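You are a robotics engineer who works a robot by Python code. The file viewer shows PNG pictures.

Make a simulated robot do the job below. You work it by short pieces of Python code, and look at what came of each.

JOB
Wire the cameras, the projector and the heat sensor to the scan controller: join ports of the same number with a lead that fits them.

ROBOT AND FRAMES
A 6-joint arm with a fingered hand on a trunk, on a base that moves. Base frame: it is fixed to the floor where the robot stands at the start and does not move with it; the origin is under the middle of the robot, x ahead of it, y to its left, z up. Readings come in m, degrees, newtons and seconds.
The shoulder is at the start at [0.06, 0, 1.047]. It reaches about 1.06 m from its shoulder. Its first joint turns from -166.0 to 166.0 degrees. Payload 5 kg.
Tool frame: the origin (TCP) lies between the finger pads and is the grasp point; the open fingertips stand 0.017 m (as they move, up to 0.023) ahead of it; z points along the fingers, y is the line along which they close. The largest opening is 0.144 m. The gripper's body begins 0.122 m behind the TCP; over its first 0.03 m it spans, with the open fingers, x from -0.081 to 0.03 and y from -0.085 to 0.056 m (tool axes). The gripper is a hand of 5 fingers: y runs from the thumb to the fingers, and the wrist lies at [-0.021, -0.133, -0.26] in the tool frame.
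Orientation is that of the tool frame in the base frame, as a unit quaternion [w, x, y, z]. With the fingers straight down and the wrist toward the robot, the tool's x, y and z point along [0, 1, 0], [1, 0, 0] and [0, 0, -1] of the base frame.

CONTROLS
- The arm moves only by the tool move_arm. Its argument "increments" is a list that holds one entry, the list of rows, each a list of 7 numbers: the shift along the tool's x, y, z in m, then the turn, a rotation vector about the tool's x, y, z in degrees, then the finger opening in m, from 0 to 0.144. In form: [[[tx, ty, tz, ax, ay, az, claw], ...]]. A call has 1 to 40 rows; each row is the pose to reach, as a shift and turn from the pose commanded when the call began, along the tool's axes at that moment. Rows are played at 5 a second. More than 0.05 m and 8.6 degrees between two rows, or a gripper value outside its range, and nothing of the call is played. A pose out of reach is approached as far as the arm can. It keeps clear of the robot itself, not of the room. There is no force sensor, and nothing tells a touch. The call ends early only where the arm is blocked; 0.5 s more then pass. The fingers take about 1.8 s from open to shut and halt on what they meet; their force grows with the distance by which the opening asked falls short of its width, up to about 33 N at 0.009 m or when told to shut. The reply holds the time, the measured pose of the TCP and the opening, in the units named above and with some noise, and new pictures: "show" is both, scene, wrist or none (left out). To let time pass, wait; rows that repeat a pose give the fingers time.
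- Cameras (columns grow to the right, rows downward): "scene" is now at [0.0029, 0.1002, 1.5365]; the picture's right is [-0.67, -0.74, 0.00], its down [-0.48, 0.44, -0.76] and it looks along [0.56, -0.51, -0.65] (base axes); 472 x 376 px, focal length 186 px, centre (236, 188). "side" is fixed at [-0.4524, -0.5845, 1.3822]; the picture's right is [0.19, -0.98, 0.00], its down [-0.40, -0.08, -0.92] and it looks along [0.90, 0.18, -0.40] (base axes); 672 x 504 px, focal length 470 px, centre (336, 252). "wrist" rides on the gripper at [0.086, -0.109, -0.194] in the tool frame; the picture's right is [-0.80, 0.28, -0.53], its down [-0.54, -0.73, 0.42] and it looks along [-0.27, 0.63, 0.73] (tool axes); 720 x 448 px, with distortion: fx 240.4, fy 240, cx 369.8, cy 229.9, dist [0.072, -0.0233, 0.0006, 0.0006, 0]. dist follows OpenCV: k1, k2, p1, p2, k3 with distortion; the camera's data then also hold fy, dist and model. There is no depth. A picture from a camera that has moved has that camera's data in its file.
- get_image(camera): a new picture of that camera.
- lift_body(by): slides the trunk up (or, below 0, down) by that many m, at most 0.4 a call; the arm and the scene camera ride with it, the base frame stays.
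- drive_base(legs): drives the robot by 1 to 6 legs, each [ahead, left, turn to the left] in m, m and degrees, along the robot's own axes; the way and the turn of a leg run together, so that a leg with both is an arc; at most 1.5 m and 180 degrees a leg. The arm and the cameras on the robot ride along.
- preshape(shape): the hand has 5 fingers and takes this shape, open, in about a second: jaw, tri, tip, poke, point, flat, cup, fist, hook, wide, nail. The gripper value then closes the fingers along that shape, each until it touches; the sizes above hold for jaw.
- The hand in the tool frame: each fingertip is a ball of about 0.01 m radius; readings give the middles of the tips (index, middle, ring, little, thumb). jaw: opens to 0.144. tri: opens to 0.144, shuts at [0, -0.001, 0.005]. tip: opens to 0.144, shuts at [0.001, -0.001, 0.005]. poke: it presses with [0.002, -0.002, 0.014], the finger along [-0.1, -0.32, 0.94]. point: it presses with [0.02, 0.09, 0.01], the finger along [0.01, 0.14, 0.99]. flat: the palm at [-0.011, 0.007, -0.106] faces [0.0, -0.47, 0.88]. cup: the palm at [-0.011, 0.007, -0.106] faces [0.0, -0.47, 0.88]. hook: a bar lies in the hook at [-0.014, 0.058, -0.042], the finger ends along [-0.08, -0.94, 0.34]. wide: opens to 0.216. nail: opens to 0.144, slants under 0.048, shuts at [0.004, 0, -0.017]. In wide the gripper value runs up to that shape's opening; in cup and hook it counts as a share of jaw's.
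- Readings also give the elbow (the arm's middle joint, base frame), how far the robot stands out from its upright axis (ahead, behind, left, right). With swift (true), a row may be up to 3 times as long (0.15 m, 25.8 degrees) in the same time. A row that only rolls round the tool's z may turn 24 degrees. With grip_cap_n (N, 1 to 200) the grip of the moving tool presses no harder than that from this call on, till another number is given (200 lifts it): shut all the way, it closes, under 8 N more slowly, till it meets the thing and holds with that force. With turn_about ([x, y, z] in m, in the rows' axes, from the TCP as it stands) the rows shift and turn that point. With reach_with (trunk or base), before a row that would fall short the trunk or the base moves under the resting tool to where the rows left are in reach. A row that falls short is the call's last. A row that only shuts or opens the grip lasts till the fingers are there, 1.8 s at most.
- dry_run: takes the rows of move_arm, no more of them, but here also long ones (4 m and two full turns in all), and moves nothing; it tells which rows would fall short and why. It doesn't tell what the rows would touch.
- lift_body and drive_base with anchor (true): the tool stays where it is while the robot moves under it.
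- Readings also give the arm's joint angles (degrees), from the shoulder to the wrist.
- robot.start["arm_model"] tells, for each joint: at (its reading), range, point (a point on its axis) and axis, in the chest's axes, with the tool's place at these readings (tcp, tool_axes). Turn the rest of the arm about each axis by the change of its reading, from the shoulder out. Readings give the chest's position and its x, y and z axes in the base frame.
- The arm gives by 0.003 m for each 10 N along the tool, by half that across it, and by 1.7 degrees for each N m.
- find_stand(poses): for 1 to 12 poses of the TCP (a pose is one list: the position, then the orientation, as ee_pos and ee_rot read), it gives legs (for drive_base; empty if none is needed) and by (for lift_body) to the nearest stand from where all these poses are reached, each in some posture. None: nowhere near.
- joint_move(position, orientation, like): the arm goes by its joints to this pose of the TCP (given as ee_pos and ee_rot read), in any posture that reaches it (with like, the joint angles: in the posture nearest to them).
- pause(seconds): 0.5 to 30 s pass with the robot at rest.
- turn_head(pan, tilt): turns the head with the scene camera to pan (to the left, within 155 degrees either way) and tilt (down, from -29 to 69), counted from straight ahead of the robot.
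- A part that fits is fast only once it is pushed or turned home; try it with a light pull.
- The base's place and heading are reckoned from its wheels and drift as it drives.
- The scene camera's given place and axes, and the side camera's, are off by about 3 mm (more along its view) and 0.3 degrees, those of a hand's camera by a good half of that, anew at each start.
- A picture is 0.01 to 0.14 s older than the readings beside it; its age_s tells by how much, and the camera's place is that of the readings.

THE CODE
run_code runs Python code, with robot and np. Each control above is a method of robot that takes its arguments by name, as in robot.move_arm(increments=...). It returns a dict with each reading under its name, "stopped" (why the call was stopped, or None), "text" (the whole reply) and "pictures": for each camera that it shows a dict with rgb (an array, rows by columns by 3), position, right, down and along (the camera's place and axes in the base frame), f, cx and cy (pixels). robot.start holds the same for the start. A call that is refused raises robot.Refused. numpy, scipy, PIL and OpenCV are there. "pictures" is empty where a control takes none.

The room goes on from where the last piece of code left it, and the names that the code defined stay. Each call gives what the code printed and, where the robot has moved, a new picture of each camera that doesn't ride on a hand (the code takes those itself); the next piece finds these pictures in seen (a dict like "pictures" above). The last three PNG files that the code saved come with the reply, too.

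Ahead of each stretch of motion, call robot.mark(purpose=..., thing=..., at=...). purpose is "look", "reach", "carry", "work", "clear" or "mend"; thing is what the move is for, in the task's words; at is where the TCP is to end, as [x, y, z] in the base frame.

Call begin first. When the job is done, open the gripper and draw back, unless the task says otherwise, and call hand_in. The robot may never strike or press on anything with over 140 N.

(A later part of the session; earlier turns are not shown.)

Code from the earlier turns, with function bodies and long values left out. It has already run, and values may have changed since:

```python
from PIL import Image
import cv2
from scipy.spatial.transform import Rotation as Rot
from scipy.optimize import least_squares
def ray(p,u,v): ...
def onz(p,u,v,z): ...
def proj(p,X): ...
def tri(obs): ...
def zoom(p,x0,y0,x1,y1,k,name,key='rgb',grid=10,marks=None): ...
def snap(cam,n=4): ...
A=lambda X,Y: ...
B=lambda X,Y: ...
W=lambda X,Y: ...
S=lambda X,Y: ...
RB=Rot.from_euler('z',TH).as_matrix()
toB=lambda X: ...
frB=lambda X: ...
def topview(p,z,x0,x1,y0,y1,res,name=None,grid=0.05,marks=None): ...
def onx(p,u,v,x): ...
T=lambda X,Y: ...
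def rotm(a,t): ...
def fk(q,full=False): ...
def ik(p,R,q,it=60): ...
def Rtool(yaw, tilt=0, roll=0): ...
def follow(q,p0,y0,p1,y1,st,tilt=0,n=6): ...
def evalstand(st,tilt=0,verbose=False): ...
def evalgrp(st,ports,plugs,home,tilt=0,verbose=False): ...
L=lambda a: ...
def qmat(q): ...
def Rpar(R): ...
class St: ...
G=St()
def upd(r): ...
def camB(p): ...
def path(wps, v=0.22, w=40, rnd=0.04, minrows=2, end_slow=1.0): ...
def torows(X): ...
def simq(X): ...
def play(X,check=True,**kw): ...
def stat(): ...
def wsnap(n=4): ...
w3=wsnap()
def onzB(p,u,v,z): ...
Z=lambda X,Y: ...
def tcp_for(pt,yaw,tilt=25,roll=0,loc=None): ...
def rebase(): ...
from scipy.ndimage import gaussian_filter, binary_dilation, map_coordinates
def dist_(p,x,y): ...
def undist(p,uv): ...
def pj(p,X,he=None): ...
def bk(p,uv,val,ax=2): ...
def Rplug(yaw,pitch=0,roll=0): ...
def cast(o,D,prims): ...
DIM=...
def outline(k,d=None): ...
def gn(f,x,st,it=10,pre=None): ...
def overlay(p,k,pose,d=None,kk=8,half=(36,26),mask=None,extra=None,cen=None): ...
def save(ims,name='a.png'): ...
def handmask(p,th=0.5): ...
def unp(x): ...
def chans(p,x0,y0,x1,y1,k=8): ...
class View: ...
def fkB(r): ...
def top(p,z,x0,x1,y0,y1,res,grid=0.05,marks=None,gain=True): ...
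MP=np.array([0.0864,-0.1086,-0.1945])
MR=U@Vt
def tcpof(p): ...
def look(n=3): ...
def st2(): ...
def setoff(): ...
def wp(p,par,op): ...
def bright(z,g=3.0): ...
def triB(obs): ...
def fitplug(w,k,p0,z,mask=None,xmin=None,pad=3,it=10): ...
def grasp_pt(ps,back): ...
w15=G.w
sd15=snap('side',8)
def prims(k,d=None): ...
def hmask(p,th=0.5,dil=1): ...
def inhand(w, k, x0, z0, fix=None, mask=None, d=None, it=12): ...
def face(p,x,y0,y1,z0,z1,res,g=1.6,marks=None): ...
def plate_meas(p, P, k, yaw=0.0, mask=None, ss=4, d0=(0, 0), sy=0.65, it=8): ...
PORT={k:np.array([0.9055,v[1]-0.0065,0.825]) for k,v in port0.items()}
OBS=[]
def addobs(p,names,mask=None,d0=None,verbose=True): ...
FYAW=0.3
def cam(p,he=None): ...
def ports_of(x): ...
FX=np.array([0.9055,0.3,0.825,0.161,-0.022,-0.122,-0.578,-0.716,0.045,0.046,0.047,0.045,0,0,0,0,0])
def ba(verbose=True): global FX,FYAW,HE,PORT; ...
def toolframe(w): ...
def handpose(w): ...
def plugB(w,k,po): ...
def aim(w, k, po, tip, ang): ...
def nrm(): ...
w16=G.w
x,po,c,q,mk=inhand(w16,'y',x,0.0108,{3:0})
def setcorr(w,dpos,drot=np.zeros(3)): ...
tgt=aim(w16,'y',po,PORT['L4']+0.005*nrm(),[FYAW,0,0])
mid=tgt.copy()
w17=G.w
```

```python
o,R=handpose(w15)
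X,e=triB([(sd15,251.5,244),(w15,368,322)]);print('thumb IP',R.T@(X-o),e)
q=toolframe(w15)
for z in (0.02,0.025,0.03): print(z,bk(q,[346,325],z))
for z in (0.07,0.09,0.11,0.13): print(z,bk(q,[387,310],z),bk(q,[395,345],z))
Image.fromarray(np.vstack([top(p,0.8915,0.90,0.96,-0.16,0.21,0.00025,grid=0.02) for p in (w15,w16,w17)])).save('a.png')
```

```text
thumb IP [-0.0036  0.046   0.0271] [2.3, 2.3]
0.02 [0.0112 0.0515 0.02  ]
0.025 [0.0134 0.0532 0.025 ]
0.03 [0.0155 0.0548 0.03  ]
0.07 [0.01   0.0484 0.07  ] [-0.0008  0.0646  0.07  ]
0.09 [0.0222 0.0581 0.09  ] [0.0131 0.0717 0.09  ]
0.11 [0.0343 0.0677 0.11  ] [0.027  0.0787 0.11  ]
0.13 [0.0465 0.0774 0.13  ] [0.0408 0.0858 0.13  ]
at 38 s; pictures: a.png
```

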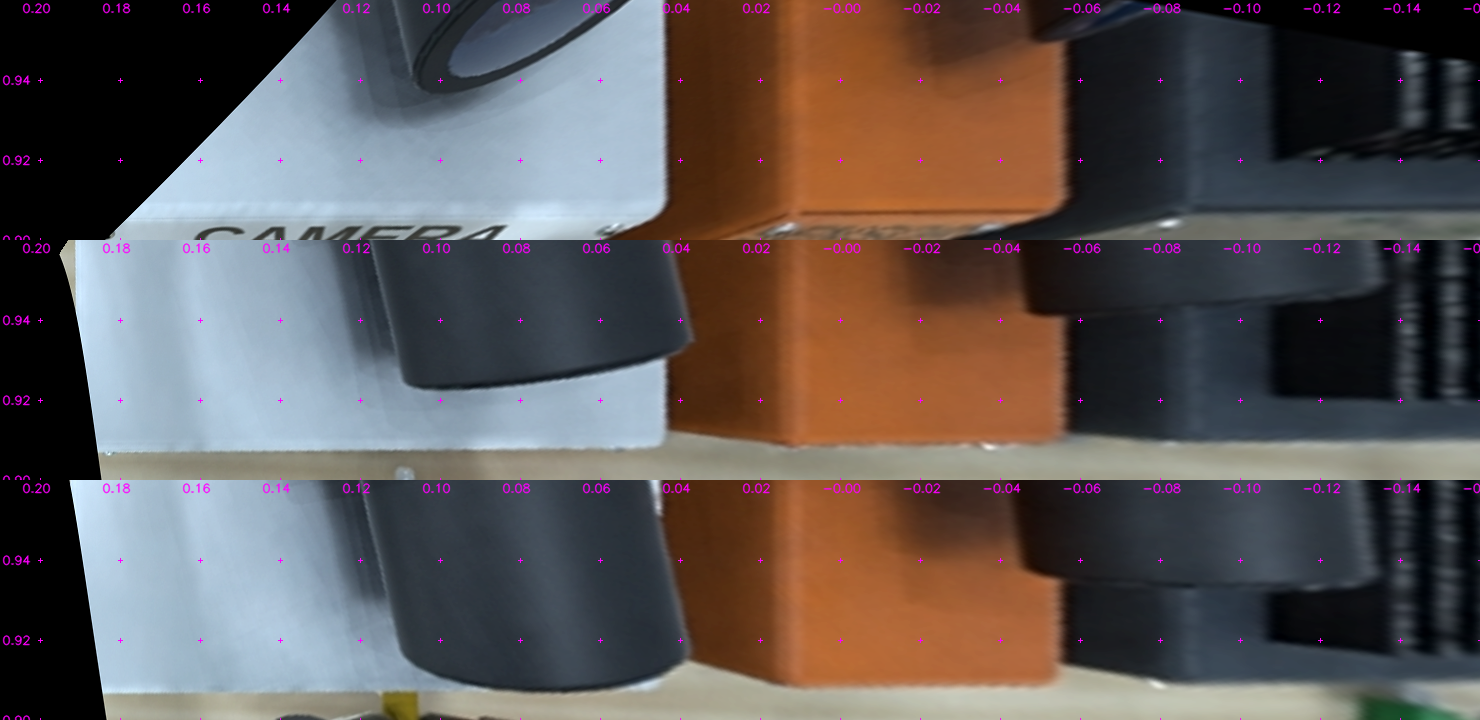

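```python
def tcam(): return G.mp
p0=G.cp.copy()
play(path([[*(p0+0.0275*nrm()),*G.cpar,0]],v=0.03),grip_cap_n=25);look();st2();w18=G.w;w18['corr']=w16['corr'].copy()
print(plugB(w18,'y',po))
save([overlay(toolframe(w),'y',po,cen=(365,275),half=(50,35)) for w in (w17,w18)])
sdx=snap('side');zoom(sdx,255,200,325,265,9,'b.png')
```

```text
t 39.5 tcp [0.8831 0.0694 0.8099] [-4.46 -0.05  0.05] dev mm [-0.8  0.4 -1.4] [0.03 0.14 0.13] open 0.0035 tips [  4.9  11.9 -15.    3.9 -14.5 -17.8]
(array([0.9365, 0.072 , 0.8216]), array([ 0.1054, -0.0449,  0.0585]))
at 40 s; pictures: scene, side, a.png, b.png
```

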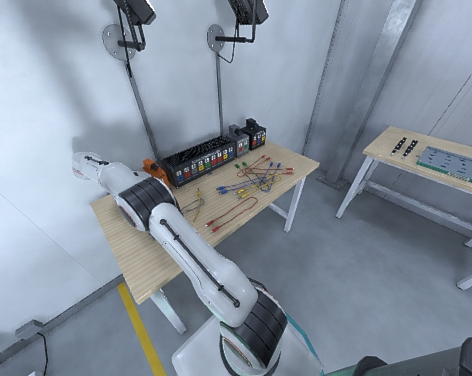

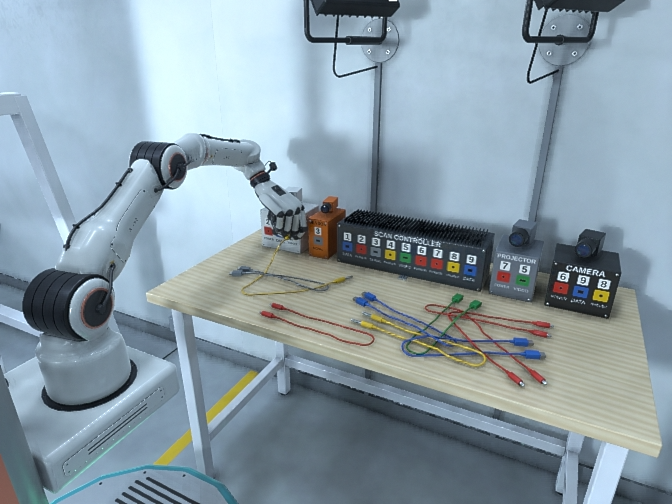

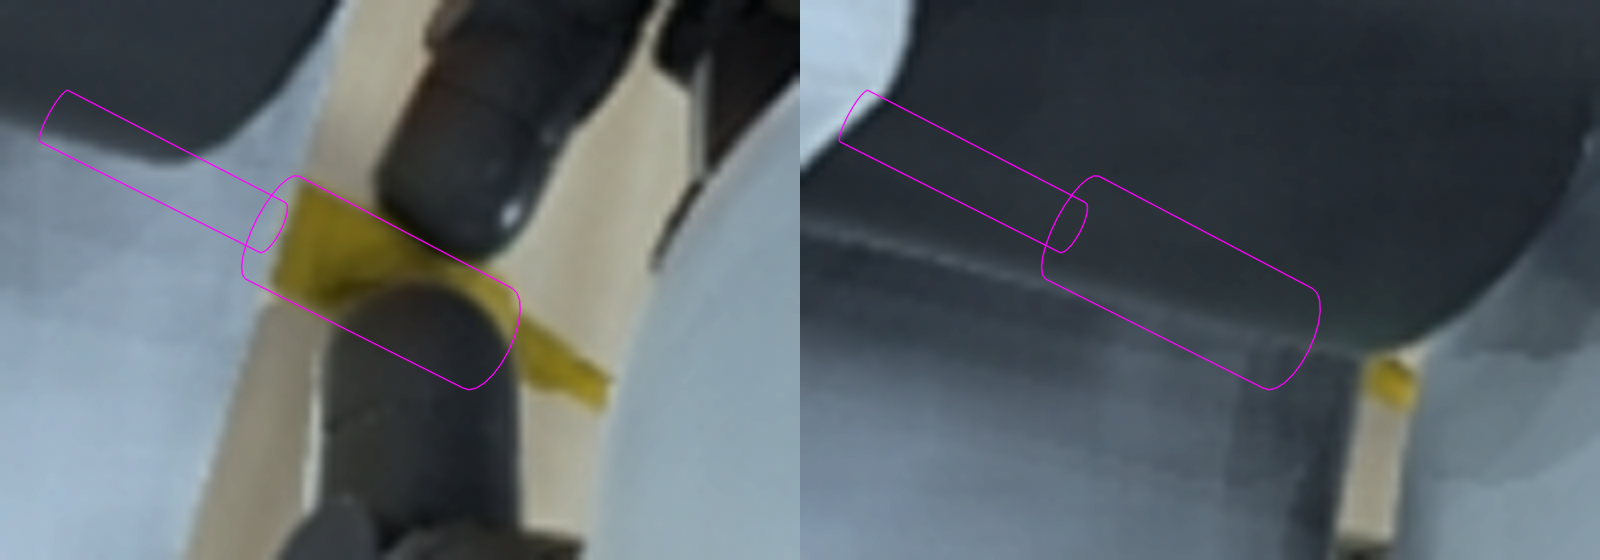

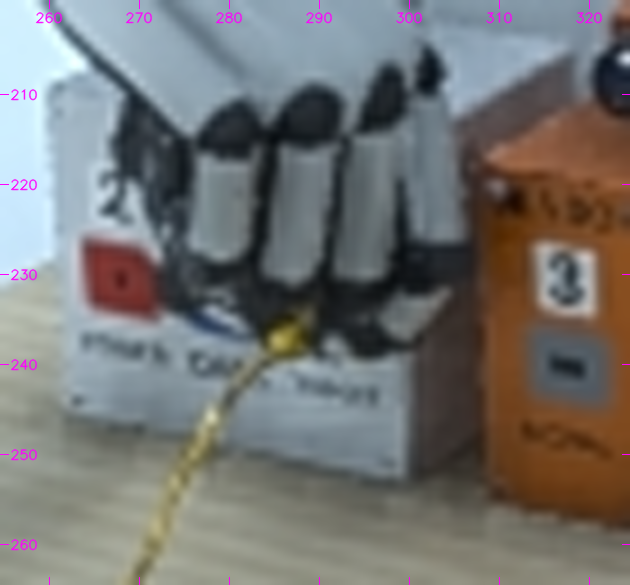

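```python
ZTOP=0.8915
def prof(w,ax,a0,a1,b0,b1,z=None,ref=None,res=0.0001):
    # colour profile along axis ax (0:x,1:y) on the plane z, averaged over the other axis
    z=ZTOP if z is None else z;A_=np.arange(a0,a1,res);B_=np.linspace(b0,b1,25);AA,BB=np.meshgrid(A_,B_,indexing='ij')
    X_,Y_=(AA,BB) if ax==0 else (BB,AA);t=np.tan(np.radians(FYAW))
    P=np.stack([X_-t*Y_,Y_+t*(X_-FX[0]),np.full(AA.shape,z)],-1);uv=pj(w if ref is None else ref,P).astype(np.float32)
    return A_,cv2.remap(w['rgb'].astype(np.float32),uv[...,0],uv[...,1],cv2.INTER_CUBIC).mean(1)
def edge(w,ax,a0,a1,b0,b1,z=None,ref=None,sm=4):
    A_,P=prof(w,ax,a0,a1,b0,b1,z,ref);g=np.linalg.norm(gaussian_filter(P,(sm,0),order=(1,0),mode='nearest'),axis=1);i=np.argmax(g);lo=hi=i
    while lo>0 and g[lo-1]>0.6*g[i]: lo-=1
    while hi<len(g)-1 and g[hi+1]>0.6*g[i]: hi+=1
    w_=g[lo:hi+1]-0.6*g[i];return float((A_[lo:hi+1]*w_).sum()/w_.sum())
def truedx(w,ref,y0,y1): return round((edge(ref,0,0.895,0.92,y0,y1)-edge(w,0,0.895,0.92,y0,y1,ref=ref))*1000,2)
play([[*(G.cp+0.0015*nrm()),*G.cpar,0]]*2);look();st2();w19=G.w;print('true dx',truedx(w19,w18,0.16,0.18))
play([[*(G.cp-0.0035*nrm()),*G.cpar,0]]*2,grip_cap_n=2);look();st2();w20=G.w;print('true dx',truedx(w20,w18,0.16,0.18))
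play([[*(G.cp-0.002*i*nrm()),*G.cpar,0] for i in (1,2,3)]);look();st2();w21=G.w;print('true dx',truedx(w21,w18,0.16,0.18))
save([overlay(toolframe(w),'y',po,cen=(380,280),half=(25,25)) for w in (w18,w19,w20,w21)])
```

```text
t 40.0 tcp [0.8842 0.0701 0.809 ] [-4.56  0.09  0.07] dev mm [-1.2  1.1 -2.2] [-0.07  0.28  0.14] open 0.0035 tips [  4.9  11.9 -15.    3.9 -14.5 -17.8]
true dx 1.22
t 40.9 tcp [0.8828 0.068  0.8112] [-4.34  0.06 -0.  ] dev mm [ 0.9 -1.  -0. ] [0.15 0.25 0.07] open 0.0043 tips [  4.9  11.9 -15.    4.4 -14.7 -18.3]
true dx -0.14
t 42.0 tcp [0.8779 0.0686 0.8112] [-4.33  0.02 -0.09] dev mm [ 2.  -0.3  0. ] [ 0.16  0.21 -0.02] open 0.0053 tips [  4.9  11.9 -15.    4.4 -14.7 -18.3]
true dx -5.64
at 42 s; pictures: scene, side, a.png
```

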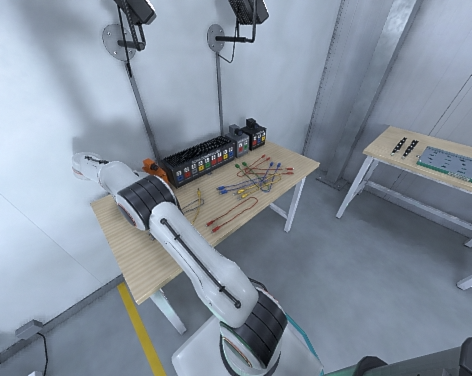

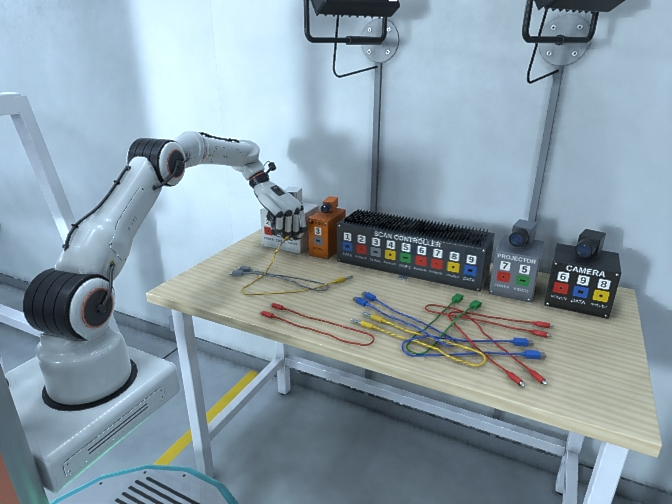

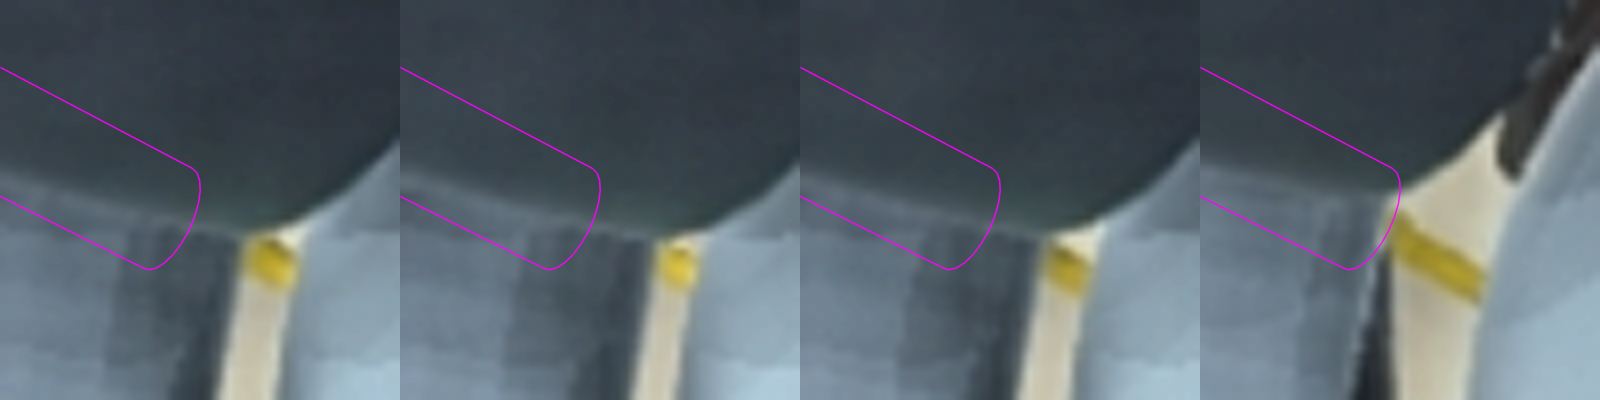

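```python
robot.mark(purpose='clear',thing='yellow plug in camera port 4',at=L(frB([0.79,0.03,0.85])))
c0=G.cp.copy();pr=G.cpar.copy()
X=np.vstack([[np.r_[c0,pr,0.022]],])
play(X,grip_cap_n=5)
play(path([[*(c0+[-0.01,0,0.03]),*pr,0.024],[0.785,0.02,0.85,-12,0,0,0.024]],v=0.14,rnd=0.02));look();st2();w22=G.w
zoom(w22,100,60,460,340,4,'w.png',grid=20)
sdx=snap('side');zoom(sdx,225,200,375,330,7,'b.png')
```

```text
t 45.4 tcp [0.7863 0.0211 0.8501] [-11.84   0.1    0.37] dev mm [1.3 1.1 0.1] [0.16 0.1  0.37] open 0.0239 tips [  4.2  21.8 -15.7   3.  -22.9 -16.5]
at 45 s; pictures: scene, side, w.png, b.png
```

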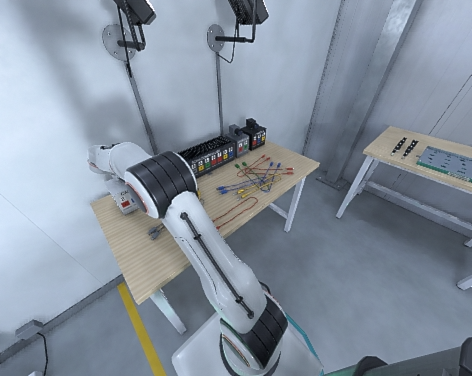

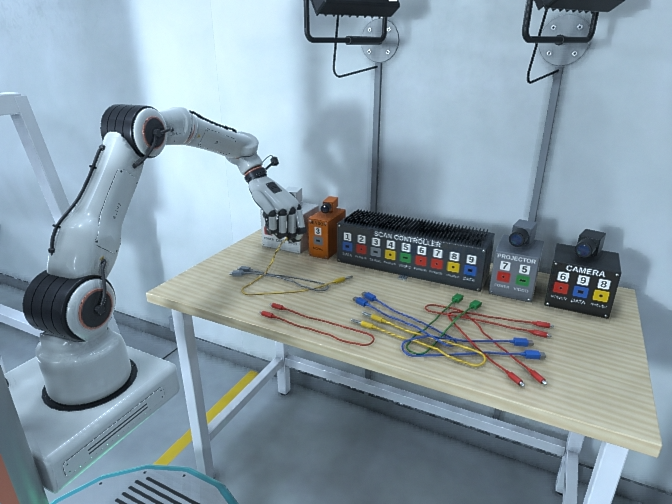

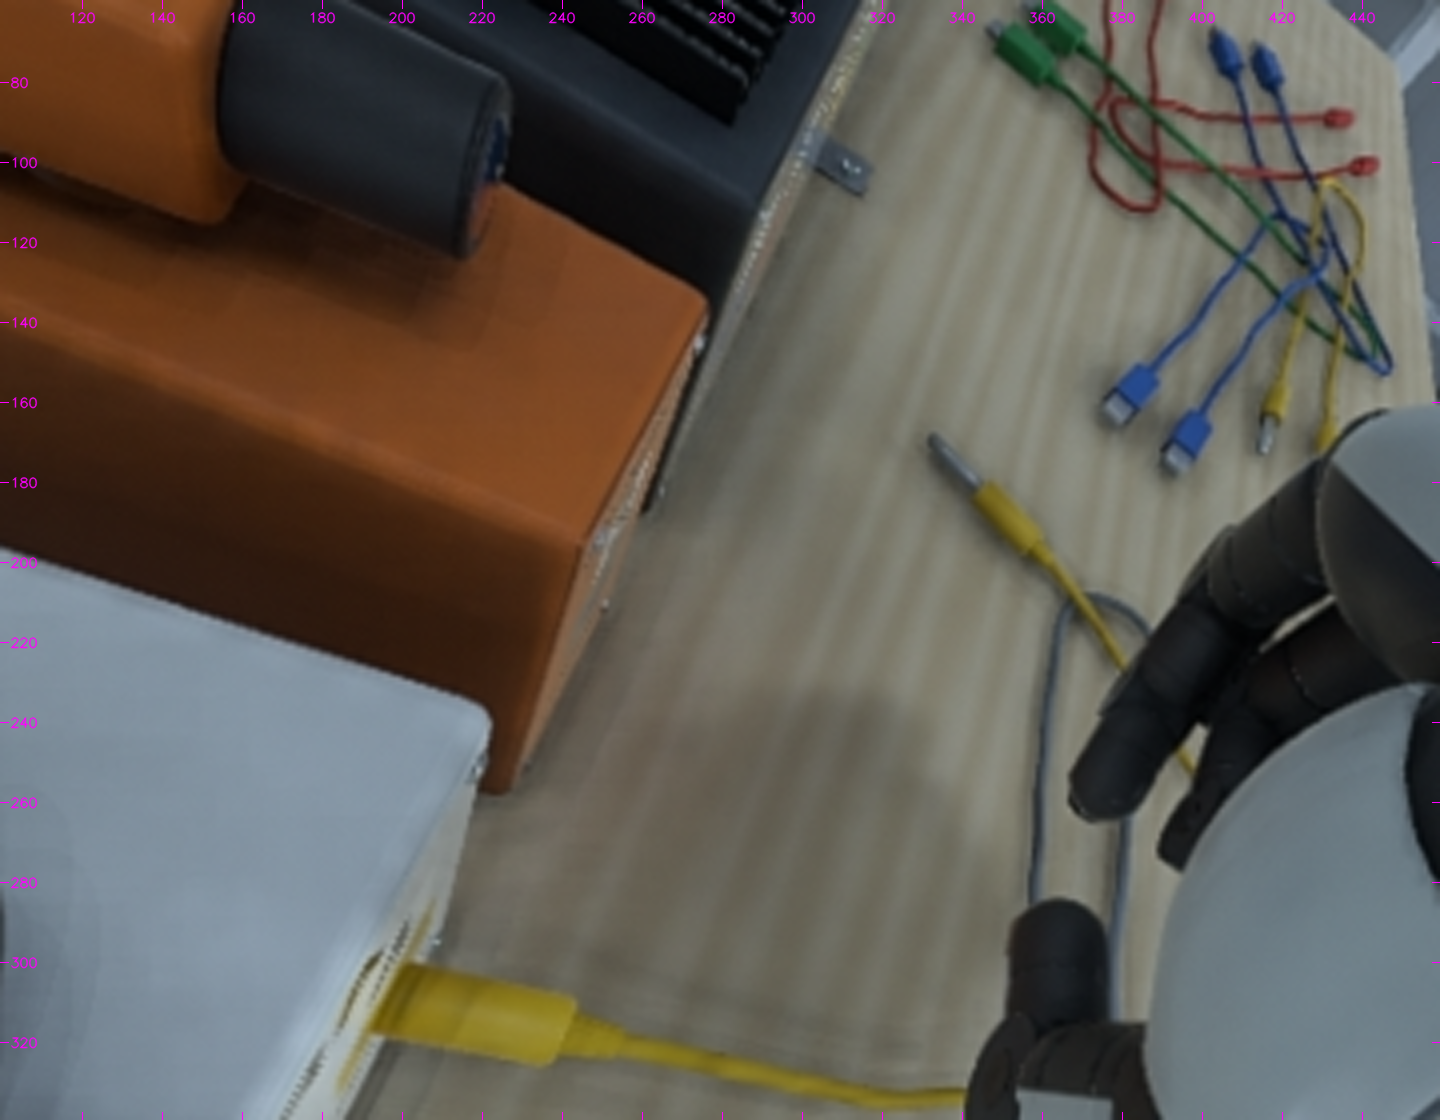

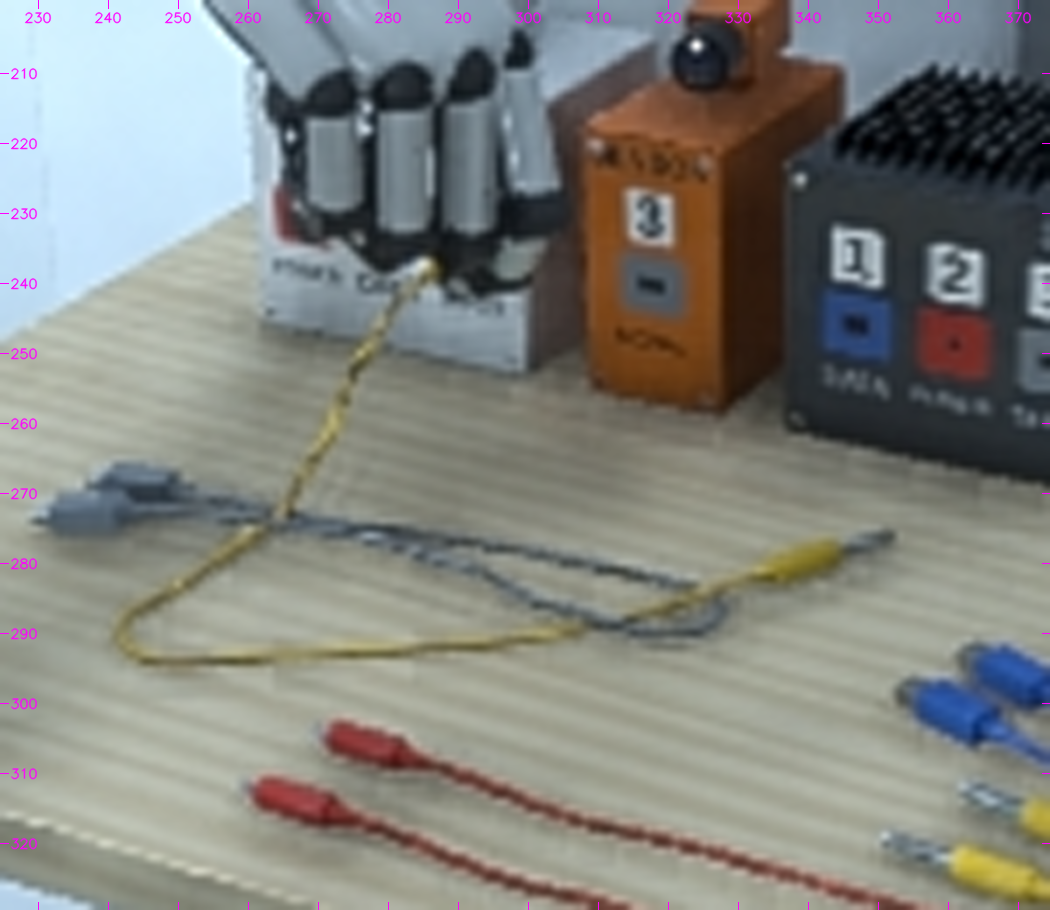

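```python
ZTAB=0.7633
ZP={'y':ZTAB+0.0064,'r':ZTAB+0.006,'b':ZTAB+0.007,'g':ZTAB+0.006,'s':ZTAB+0.006}
DEVM=np.array([0.0011,0.0003,-0.001,0,0.1,0.05])
def wpc(p,par,op): return [*(np.r_[p,par]-DEVM),op]
def guess(w,k,sh_uv,rear_uv):
    a=bk(w,sh_uv,ZP[k]);b=bk(w,rear_uv,ZP[k]);return np.r_[a,np.degrees(np.arctan2(*(a-b)[[1,0]])),0,0]
ps,rm=fitplug(w22,'y',guess(w22,'y',(345,182),(357.5,196)),ZP['y']);print(ps,rm)
ov=overlay(w22,'y',ps)
def nail_down(ps,back,via=(),op=0.024,v=0.16,ztcp=0.7553):
    g=grasp_pt(ps,back);p=tcp_for(g,ps[3],0,0,np.array([0.004,-0.0012,0]));p[2]=ztcp;par=[ps[3],0,0]
    X1=path(list(via)+[wpc(p+[0,0,0.05],par,op),wpc(p+[0,0,0.012],par,op)],v=v,rnd=[0.06]*len(via)+[0.025],end_slow=0.5)
    X=np.vstack([X1]+[wpc(p+[0,0,h],par,op) for h in (0.006,0.002,0)])
    return X
robot.mark(purpose='reach',thing='yellow lead, second plug',at=L(frB(grasp_pt(ps,0.02))))
X=nail_down(ps,0.0205);print(simq(X))
play(X);look();st2();wa=G.w
play([np.r_[G.cp,G.cpar,0.0]],grip_cap_n=5);look();st2()
save([ov]+[overlay(w,'y',ps,cen=(355,275),half=(36,26)) for w in (wa,G.w)])
```

```text
[  0.8032  -0.1636   0.7697 -28.3497   0.       0.    ] 2.4
{'err': np.float64(0.0001), 'smin': np.float64(0.081), 'dq': array([3., 2., 0., 2., 1., 3., 3.]), 'q': array([  9.,  46.,   0.,  71., -64.,  95.,  92.]), 'lo': array([ -7.,  34.,   0.,  70., -66.,  95.,  86.]), 'hi': array([  9.,  46.,   0.,  77., -64., 101.,  92.])}
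t 48.3 tcp [ 0.7817 -0.1537  0.7554] [-28.19  -0.1    0.07] dev mm [ 1.8 -0.4 -0.9] [ 0.16 -0.    0.12] open 0.0244 tips [  4.2  21.8 -15.7   3.  -22.9 -16.5]
t 49.8 tcp [ 0.7812 -0.1536  0.7556] [-28.17  -0.08   0.07] dev mm [ 1.2 -0.2 -0.7] [0.18 0.02 0.12] open 0.0072 tips [  5.   12.1 -15.9   3.7 -16.5 -18.4]
at 50 s; pictures: scene, side, a.png
```

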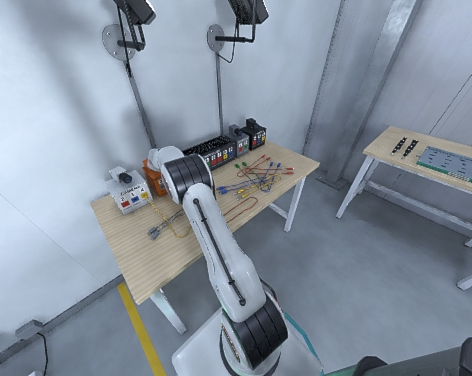

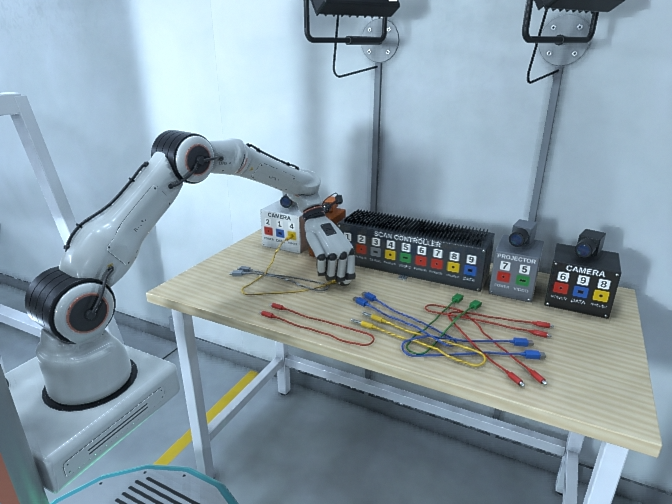

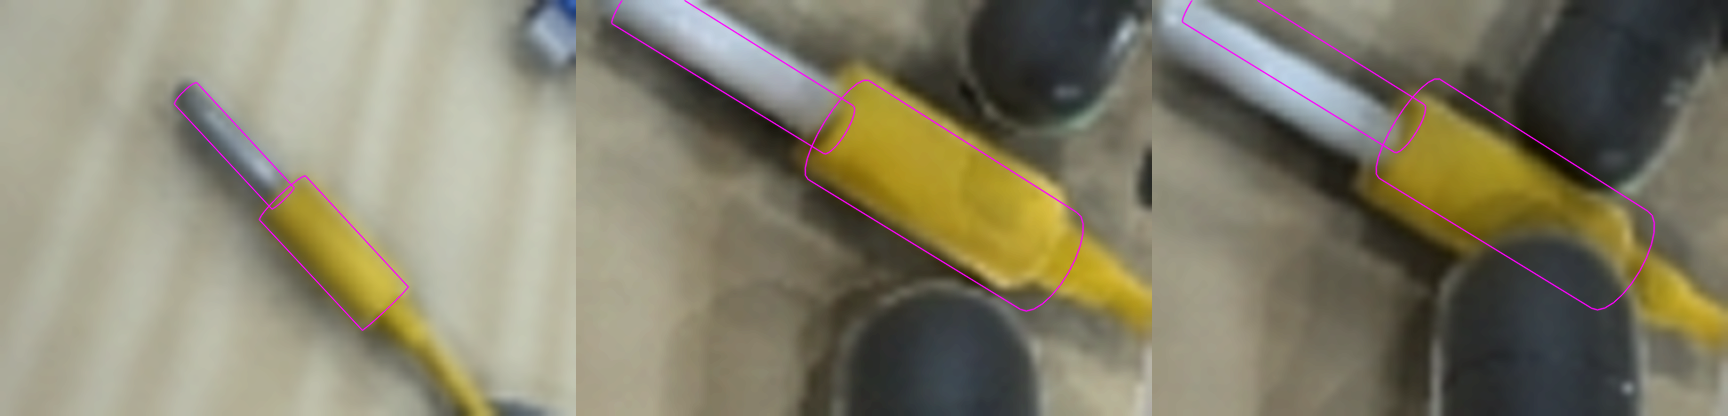

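```python
def lift_rows(n=4): return [np.r_[G.cp+[0,0,0.008*i],G.cpar,0.0] for i in range(1,n+1)]
def path_from(start,wps,**kw):
    sv=(G.cp,G.cpar,G.copen);G.cp,G.cpar,G.copen=start[:3],start[3:6],start[6]
    try: return path(wps,**kw)
    finally: G.cp,G.cpar,G.copen=sv
def standoff(port,x=0.765,dz=-0.0108,dy=-0.002): return wpc([x,PORT[port][1]+dy,PORT[port][2]+dz],[0,0,0],0)
robot.mark(purpose='carry',thing='yellow lead, second plug to controller port 4',at=L(frB(standoff('C4')[:3])))
play(lift_rows(3))
X=path([[*(G.cp+[-0.008,-0.01,0.035]),*G.cpar,0],standoff('C4')],v=0.14,rnd=0.04);print(simq(X))
play(X,grip_cap_n=18);look();st2();w=G.w
x,po,c,q,mk=inhand(w,'y',[0.021,0.002,3,0],0.0108,{3:0});print(x,c)
zoom(w,0,0,560,448,2,'w.png',grid=20)
save([overlay(toolframe(w16),'y',po,cen=(355,272),half=(45,30)),overlay(q,'y',po,cen=(355,272),half=(45,30))])
```

```text
{'err': np.float64(0.0), 'smin': np.float64(0.082), 'dq': array([3., 3., 0., 4., 1., 9., 3.]), 'q': array([ 20.,  33.,   0.,  83., -61.,  67.,  73.]), 'lo': array([  9.,  33.,   0.,  70., -66.,  67.,  73.]), 'hi': array([ 20.,  44.,   0.,  83., -61.,  99.,  90.])}
t 53.1 tcp [ 0.7639 -0.2663  0.8096] [ 0.14 -0.21  0.06] dev mm [ 0.  -1.8 -1.9] [ 0.14 -0.11  0.11] open 0.005 tips [  5.2  10.6 -16.4   2.9 -15.3 -18.1]
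[0.0209 0.002  0.3828 0.    ] 14.826
at 53 s; pictures: scene, side, w.png, a.png
```

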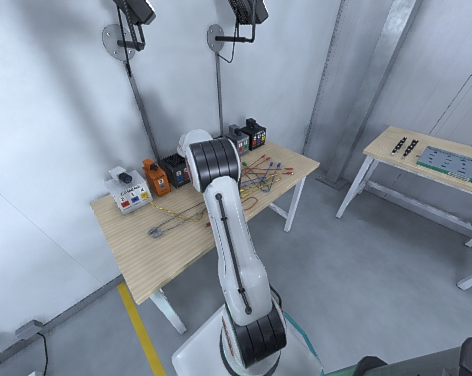

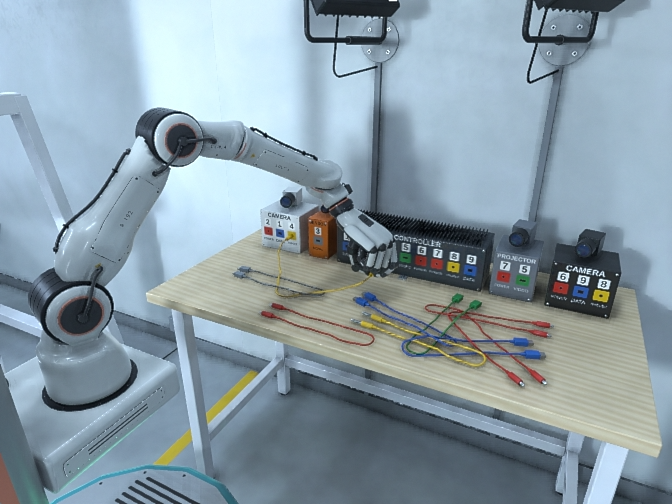

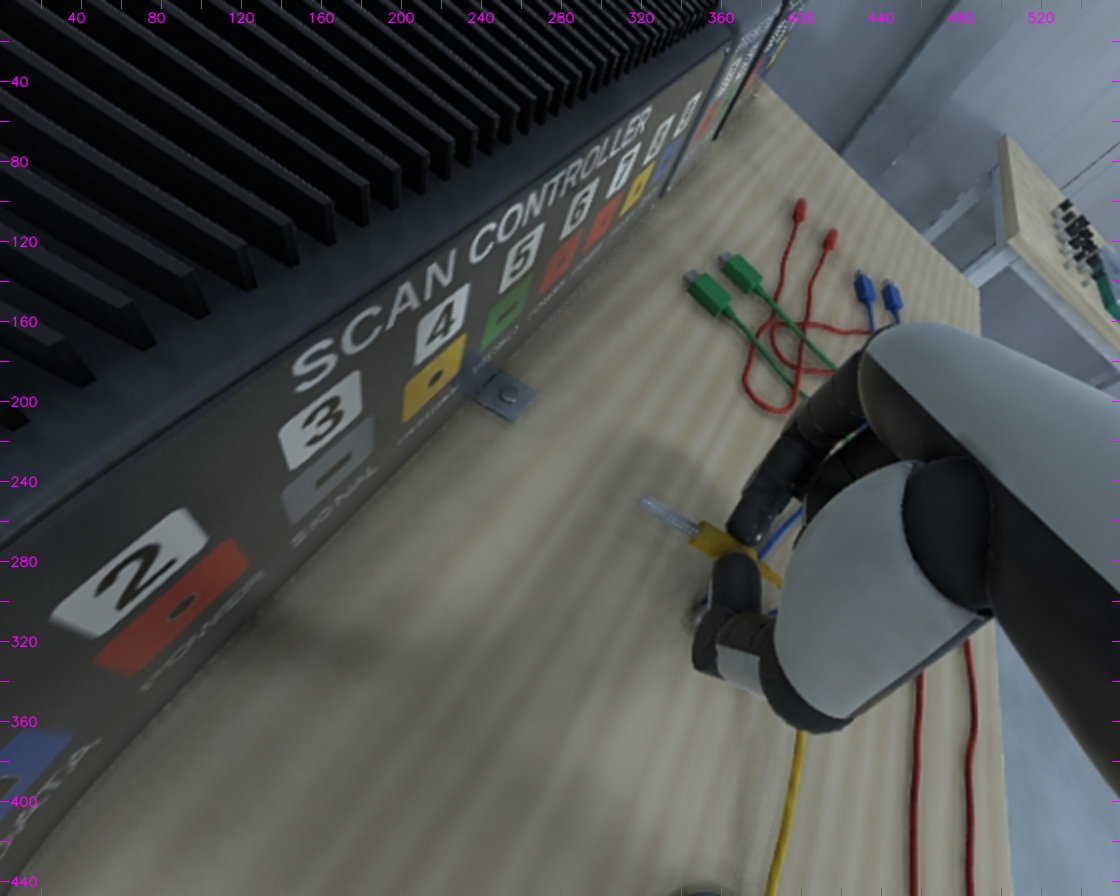

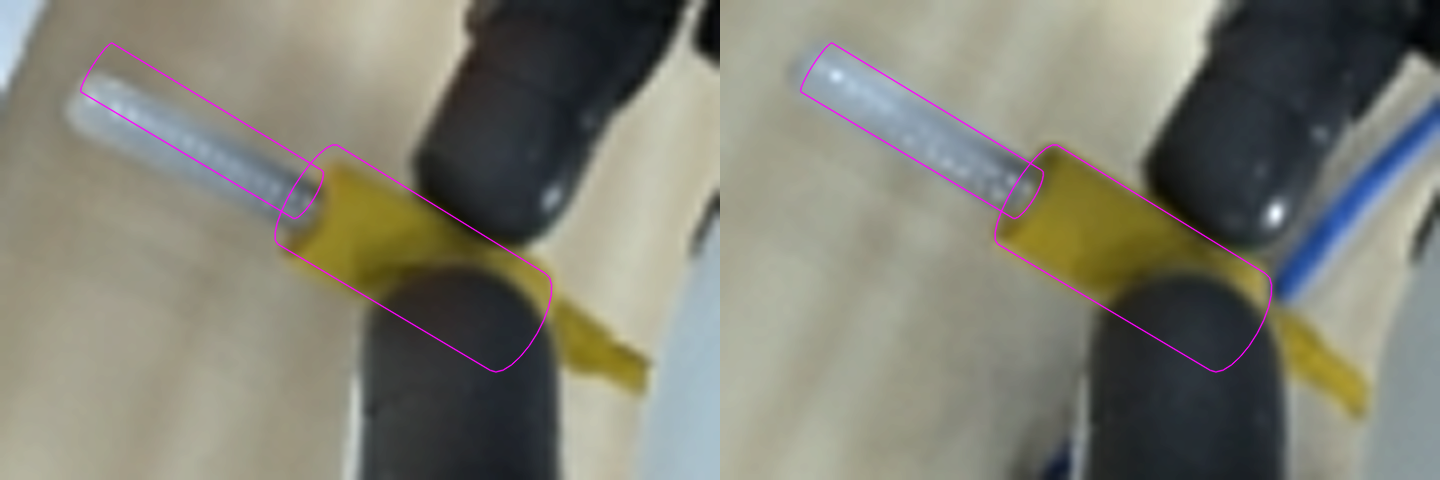

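```python
def ego(w,names,verbose=True):
    global OBS
    OBS=[o for o in OBS if o[0] is not w];w['corr']=np.zeros(6)
    addobs(w,names,verbose=False);ba(False)
    OBS=[o for o in OBS if o[0] is not w];n0=len(OBS);addobs(w,names,verbose=False);ba(False)
    c0,R0_=camB(w);w0_=dict(w);w0_['corr']=np.zeros(6)
    if verbose:
        print('resid',[(k,(pj(p,PORT[k])-uv).round(2).tolist(),round(float(sg.max()),2)) for p,k,uv,sg in OBS[n0:]])
        print('corr mm',((cam(w)[0]-cam(w0_)[0])*1000).round(2),np.degrees(cam(w)[1]@w['corr'][3:]).round(3),'face',FX[:3],(FX[8:12]*1000).round(2))
ego(w,['C2','C3','C4','C5','C6','C7','C8'])
print(plugB(w,'y',po),PORT['C4'])
def propagate(wn,wo,cmd_old):
    # true pose of the new picture = true pose of the old one + the commanded change
    o,R=handpose(wo);dR=Rtool(*G.cpar)@Rtool(*cmd_old[3:6]).T;on=o+G.cp-cmd_old[:3];Rn=dR@R
    wn['corr']=np.zeros(6);c0,R0_=cam(toolframe(wn));ct=on+Rn@c0;Rt=Rn@R0_;c,Rc=cam(wn)
    dr=Rot.from_matrix(Rt@Rc.T).as_rotvec();setcorr(wn,ct-c,dr);print('cmd-vs-read mm',((ct-c)*1000).round(2),np.degrees(dr).round(2))
cmd=lambda:np.r_[G.cp,G.cpar]
tgt=aim(w,'y',po,PORT['C4']-0.02*nrm(),[FYAW,0,0]);c_old=cmd();ws=w
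X=path([[*tgt,0]],v=0.09);print(simq(X))
play(X);look();st2();w=G.w;propagate(w,ws,c_old)
x,po,c,q,mk=inhand(w,'y',x,0.0108,{3:0});print(x,c);print(plugB(w,'y',po),PORT['C4'])
save([overlay(q,'y',po)])
Image.fromarray(np.vstack([top(p,0.91,0.90,0.96,-0.5,-0.1,0.00025,grid=0.02) for p in (ws,w)])).save('b.png')
```

```text
resid [('C2', [0.01, 0.09], 0.11), ('C3', [0.01, -0.21], 0.09), ('C4', [-0.04, 0.04], 0.1), ('C5', [0.0, -0.05], 0.12), ('C6', [-0.09, 0.11], 0.12), ('C7', [0.11, 0.08], 0.13), ('C8', [0.03, -0.01], 0.13)]
corr mm [ 0.56 -0.15  0.11] [ 0.051 -0.007 -0.073] face [0.906  0.3499 0.8215] [45.01 45.9  47.61 44.85]
(array([ 0.8188, -0.2638,  0.8202]), array([ 0.4527, -0.1986,  0.1151])) [ 0.9077 -0.2618  0.8215]
{'err': np.float64(0.0), 'smin': np.float64(0.079), 'dq': array([1., 3., 0., 4., 0., 2., 1.]), 'q': array([ 18.,  44.,   0.,  65., -61.,  75.,  67.]), 'lo': array([ 18.,  34.,   0.,  65., -61.,  66.,  67.]), 'hi': array([ 21.,  44.,   0.,  83., -60.,  75.,  73.])}
t 54.9 tcp [ 0.8359 -0.263   0.8116] [-0.05  0.28  0.14] dev mm [ 3.1 -0.4 -1. ] [0.05 0.18 0.3 ] open 0.0048 tips [  5.2  10.6 -16.4   2.9 -15.3 -18.1]
cmd-vs-read mm [-1.76 -0.72 -1.55] [-0.14  0.28  0.02]
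[0.0206 0.002  0.4263 0.    ] 3.322
(array([ 0.8873, -0.2619,  0.8215]), array([ 0.3928, -0.    , -0.0001])) [ 0.9077 -0.2618  0.8215]
at 55 s; pictures: scene, side, a.png, b.png
```

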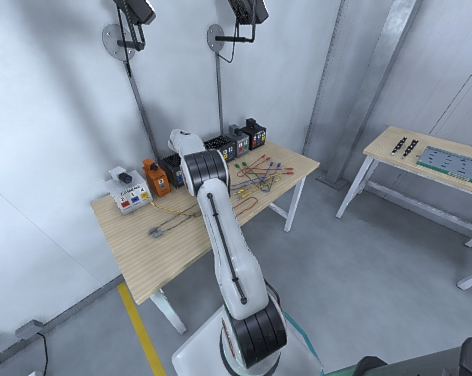

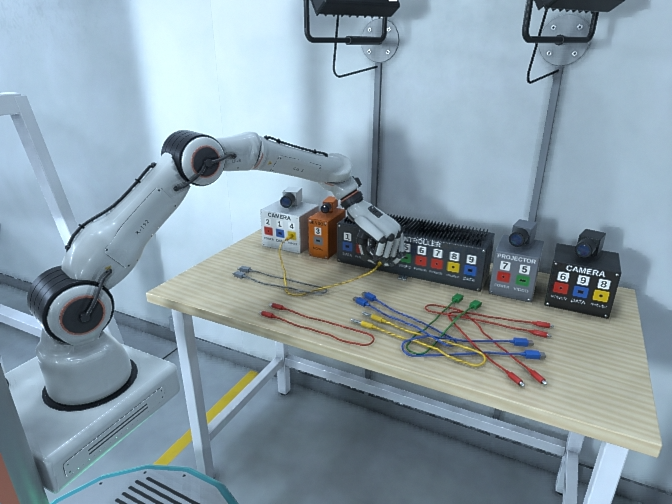

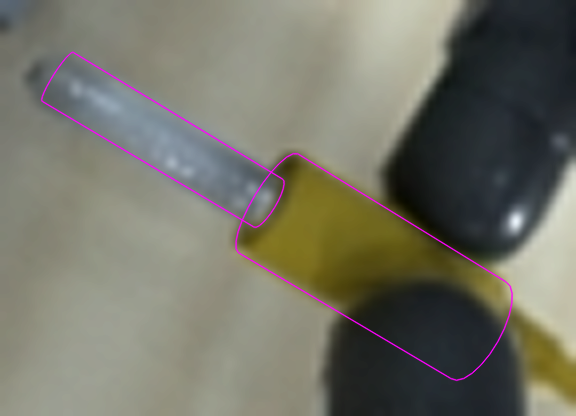

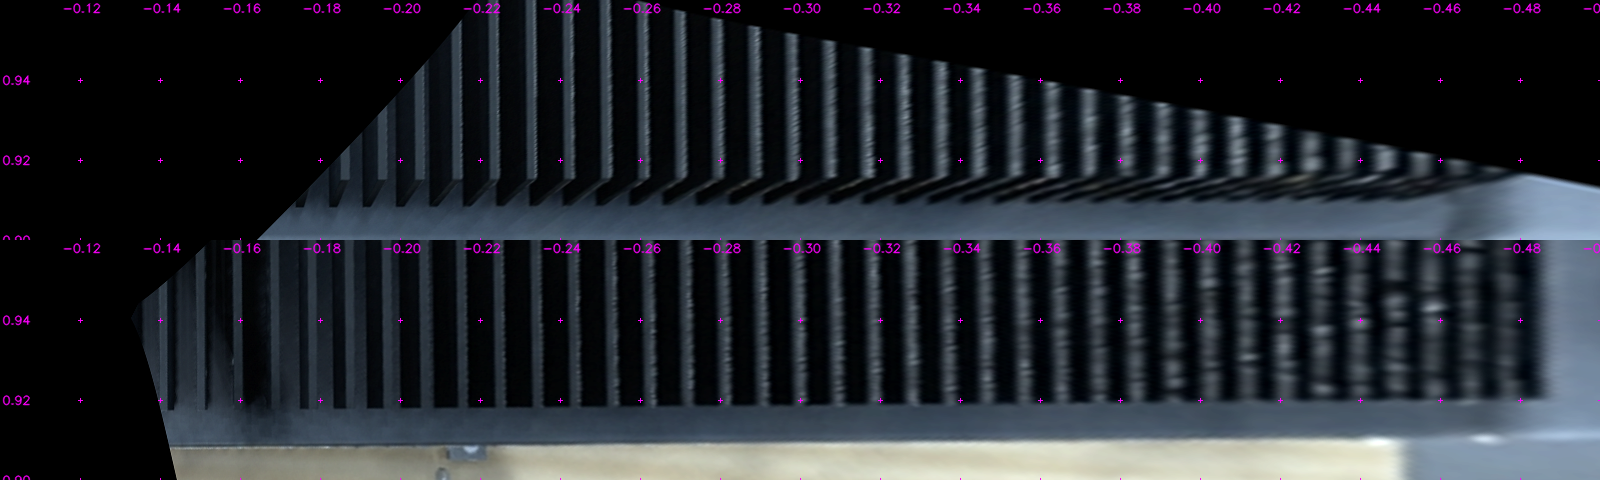

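```python
BOX=[(0.189,0.043,0.8915),(0.011,-0.056,0.8915),(-0.087,-0.526,0.8915),(-0.105,-0.508,0.9065),(-0.551,-0.656,0.8915),(-0.688,-0.836,0.8915),(0.278,-0.905,ZTAB)]
def section(cy,cz,th):
    dy=-np.sin(th);dz=-np.cos(th);rho=np.full(len(th),np.inf)
    for yl,yr,zt in BOX:
        t=(zt-cz)/dz;y=cy+t*dy;m=(y<=yl+0.001)&(y>=yr-0.003);rho=np.where(m&(t<rho),t,rho)
        for ys in (yl,yr):
            t=(ys-cy)/np.where(np.abs(dy)<1e-9,1e-9,dy);z=cz+t*dz;m=(t>0)&(z<=zt)&(z>=ZTAB-0.03);rho=np.where(m&(t<rho),t,rho)
    return np.where(np.isfinite(rho),rho,(cz-ZTAB)/np.cos(th))
def track(wn,wo,xs=(0.0155,0.0205),plot=None,verbose=True):
    # refine y, z, roll of picture wn against wo by the edges that run square to the faces
    Rf=Rplug(FYAW);O=np.array([FX[0],0,0]);co=(cam(wo)[0]-O)@Rf
    th=np.radians(np.arange(-15,76,0.05));rho=section(co[1],co[2],th)
    from scipy.ndimage import minimum_filter1d
    rho=minimum_filter1d(rho,41)
    P=np.stack([np.stack([0*th+x,co[1]-rho*np.sin(th),co[2]-rho*np.cos(th)],1) for x in np.linspace(*xs,9)],1)@Rf.T+O
    def pf(w):
        uv=pj(w,P).astype(np.float32);c,Rc=cam(w);Y=(P-c)@Rc
        ok=((uv>2)&(uv<[717,445])).all((1,2))&(np.linalg.norm(Y[...,:2],axis=-1)<1.75*Y[...,2]).all(1)
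        im=cv2.remap(w['rgb'].astype(np.float32),uv[...,0],uv[...,1],cv2.INTER_CUBIC,borderMode=cv2.BORDER_REPLICATE).mean(1)
        im=im/np.median(w['rgb'][200:330,290:340])
        return im,gaussian_filter(np.sqrt(np.maximum(im,0)+0.02),(3.5,0),order=(1,0)),ok
    Io,Go,oko=pf(wo);base=wn['corr'].copy();x=np.zeros(3);c_,Rc_=cam(dict(wn,corr=np.zeros(6)))
    from scipy.signal import find_peaks
    mag=np.linalg.norm(Go,axis=1);pk,_=find_peaks(mag,height=0.0028,distance=20);Wn=22
    for it,Sx in enumerate((16,8,5)):
        In,Gn,okn=pf(wn);rows=[]
        for i in pk:
            if i<Wn+Sx+1 or i>len(th)-Wn-Sx-2 or not(oko[i-Wn:i+Wn].all() and okn[i-Wn-Sx:i+Wn+Sx].all()): continue
            hw=np.hanning(2*Wn+1)[:,None];a=Go[i-Wn:i+Wn+1]
            cc=np.array([(a*Gn[i+s_-Wn:i+s_+Wn+1]*hw).sum()/np.sqrt((a*a*hw).sum()*(Gn[i+s_-Wn:i+s_+Wn+1]**2*hw).sum()+1e-15) for s_ in range(-Sx,Sx+1)]);j=np.argmax(cc)
            if j in (0,2*Sx) or cc[j]<0.7: continue
            sh=(j-Sx+0.5*(cc[j-1]-cc[j+1])/(cc[j-1]-2*cc[j]+cc[j+1]))*np.radians(0.05)
            rows.append((th[i],rho[i],sh,np.radians(0.05+0.5*(1-cc[j]))))
        rows=np.array(rows)
        if len(rows)==0: print('no edges');return None
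        T_,Rh,Sh,Sg=rows.T
        J=np.stack([np.cos(T_)/Rh,np.sin(T_)/Rh,np.ones(len(T_))],1)
        f=lambda d:np.r_[(J@d-Sh)/Sg,(x+d)/[0.0009,0.0009,0.0017]]
        r=least_squares(f,np.zeros(3),x_scale=1e-3,loss='soft_l1');x+=r.x
        wn['corr']=base+np.r_[Rc_.T@Rf@[0,x[0],x[1]],Rc_.T@Rf@[x[2],0,0]]
    C=np.linalg.inv(r.jac.T@r.jac);Jt=np.array([[1,0,0.18],[0,1,-0.11]])
    if verbose: print('track n',len(rows),'dy,dz mm',(x[:2]*1000).round(2),'roll',np.degrees(x[2]).round(3),'tip sig mm',(np.sqrt(np.diag(Jt@C@Jt.T))*1000).round(2),'rms deg',np.degrees(np.std(J@r.x-Sh)).round(3),'angles',np.degrees(T_).round().astype(int) if len(T_)<12 else np.degrees(T_[[0,-1]]).round())
    if plot:
        In,_,_=pf(wn);Image.fromarray(np.clip(np.vstack([np.repeat(I[None],30,0) for I in (Io,In)])**0.7*150,0,255).astype(np.uint8)).save(plot)
    return x
def blend(wn,wo,cmd_old,k=0.5):
    # prior: mean of command-propagated and reading-propagated pose
    propagate(wn,wo,cmd_old);wn['corr']=k*wn['corr']+(1-k)*wo['corr']
blend(w,ws,c_old);print(plugB(w,'y',po));track(w,ws,plot='a.png');print(plugB(w,'y',po),PORT['C4'])
po16=inhand(w16,'y',[0.0197,0.0021,4.56,0],0.0108,{3:0})[1]
for wq in (w16,w17):
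    wq['corr']=w15['corr'].copy();track(wq,w15,xs=(0.006,0.012),plot='b.png');print(plugB(wq,'y',po16),PORT['L4'])
```

```text
cmd-vs-read mm [-1.76 -0.72 -1.55] [-0.14  0.28  0.02]
(array([ 0.8888, -0.2613,  0.8221]), array([0.3479, 0.1428, 0.0952]))
track n 26 dy,dz mm [0.93 1.67] roll 0.005 tip sig mm [0.24 0.42] rms deg 0.018 angles [21. 67.]
code53:45: RuntimeWarning: invalid value encountered in power
  In,_,_=pf(wn);Image.fromarray(np.clip(np.vstack([np.repeat(I[None],30,0) for I in (Io,In)])**0.7*150,0,255).astype(np.uint8)).save(plot)
code53:45: RuntimeWarning: invalid value encountered in cast
  In,_,_=pf(wn);Image.fromarray(np.clip(np.vstack([np.repeat(I[None],30,0) for I in (Io,In)])**0.7*150,0,255).astype(np.uint8)).save(plot)
(array([ 0.8888, -0.2603,  0.8238]), array([0.3479, 0.1428, 0.0998])) [ 0.9077 -0.2618  0.8215]
track n 5 dy,dz mm [ 0.09 -1.54] roll -0.1 tip sig mm [0.91 1.15] rms deg 0.033 angles [50 55 64 65 67]
(array([0.8869, 0.0706, 0.8197]), array([-0.3908,  0.0727, -0.0311])) [0.9055 0.0715 0.8215]
track n 1 dy,dz mm [-0.42 -1.62] roll -0.052 tip sig mm [1.08 1.4 ] rms deg 0.0 angles [64]
(array([0.911 , 0.0721, 0.8204]), array([ 0.17  , -0.0901, -0.0388])) [0.9055 0.0715 0.8215]
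at 55 s; pictures: a.png, b.png
```

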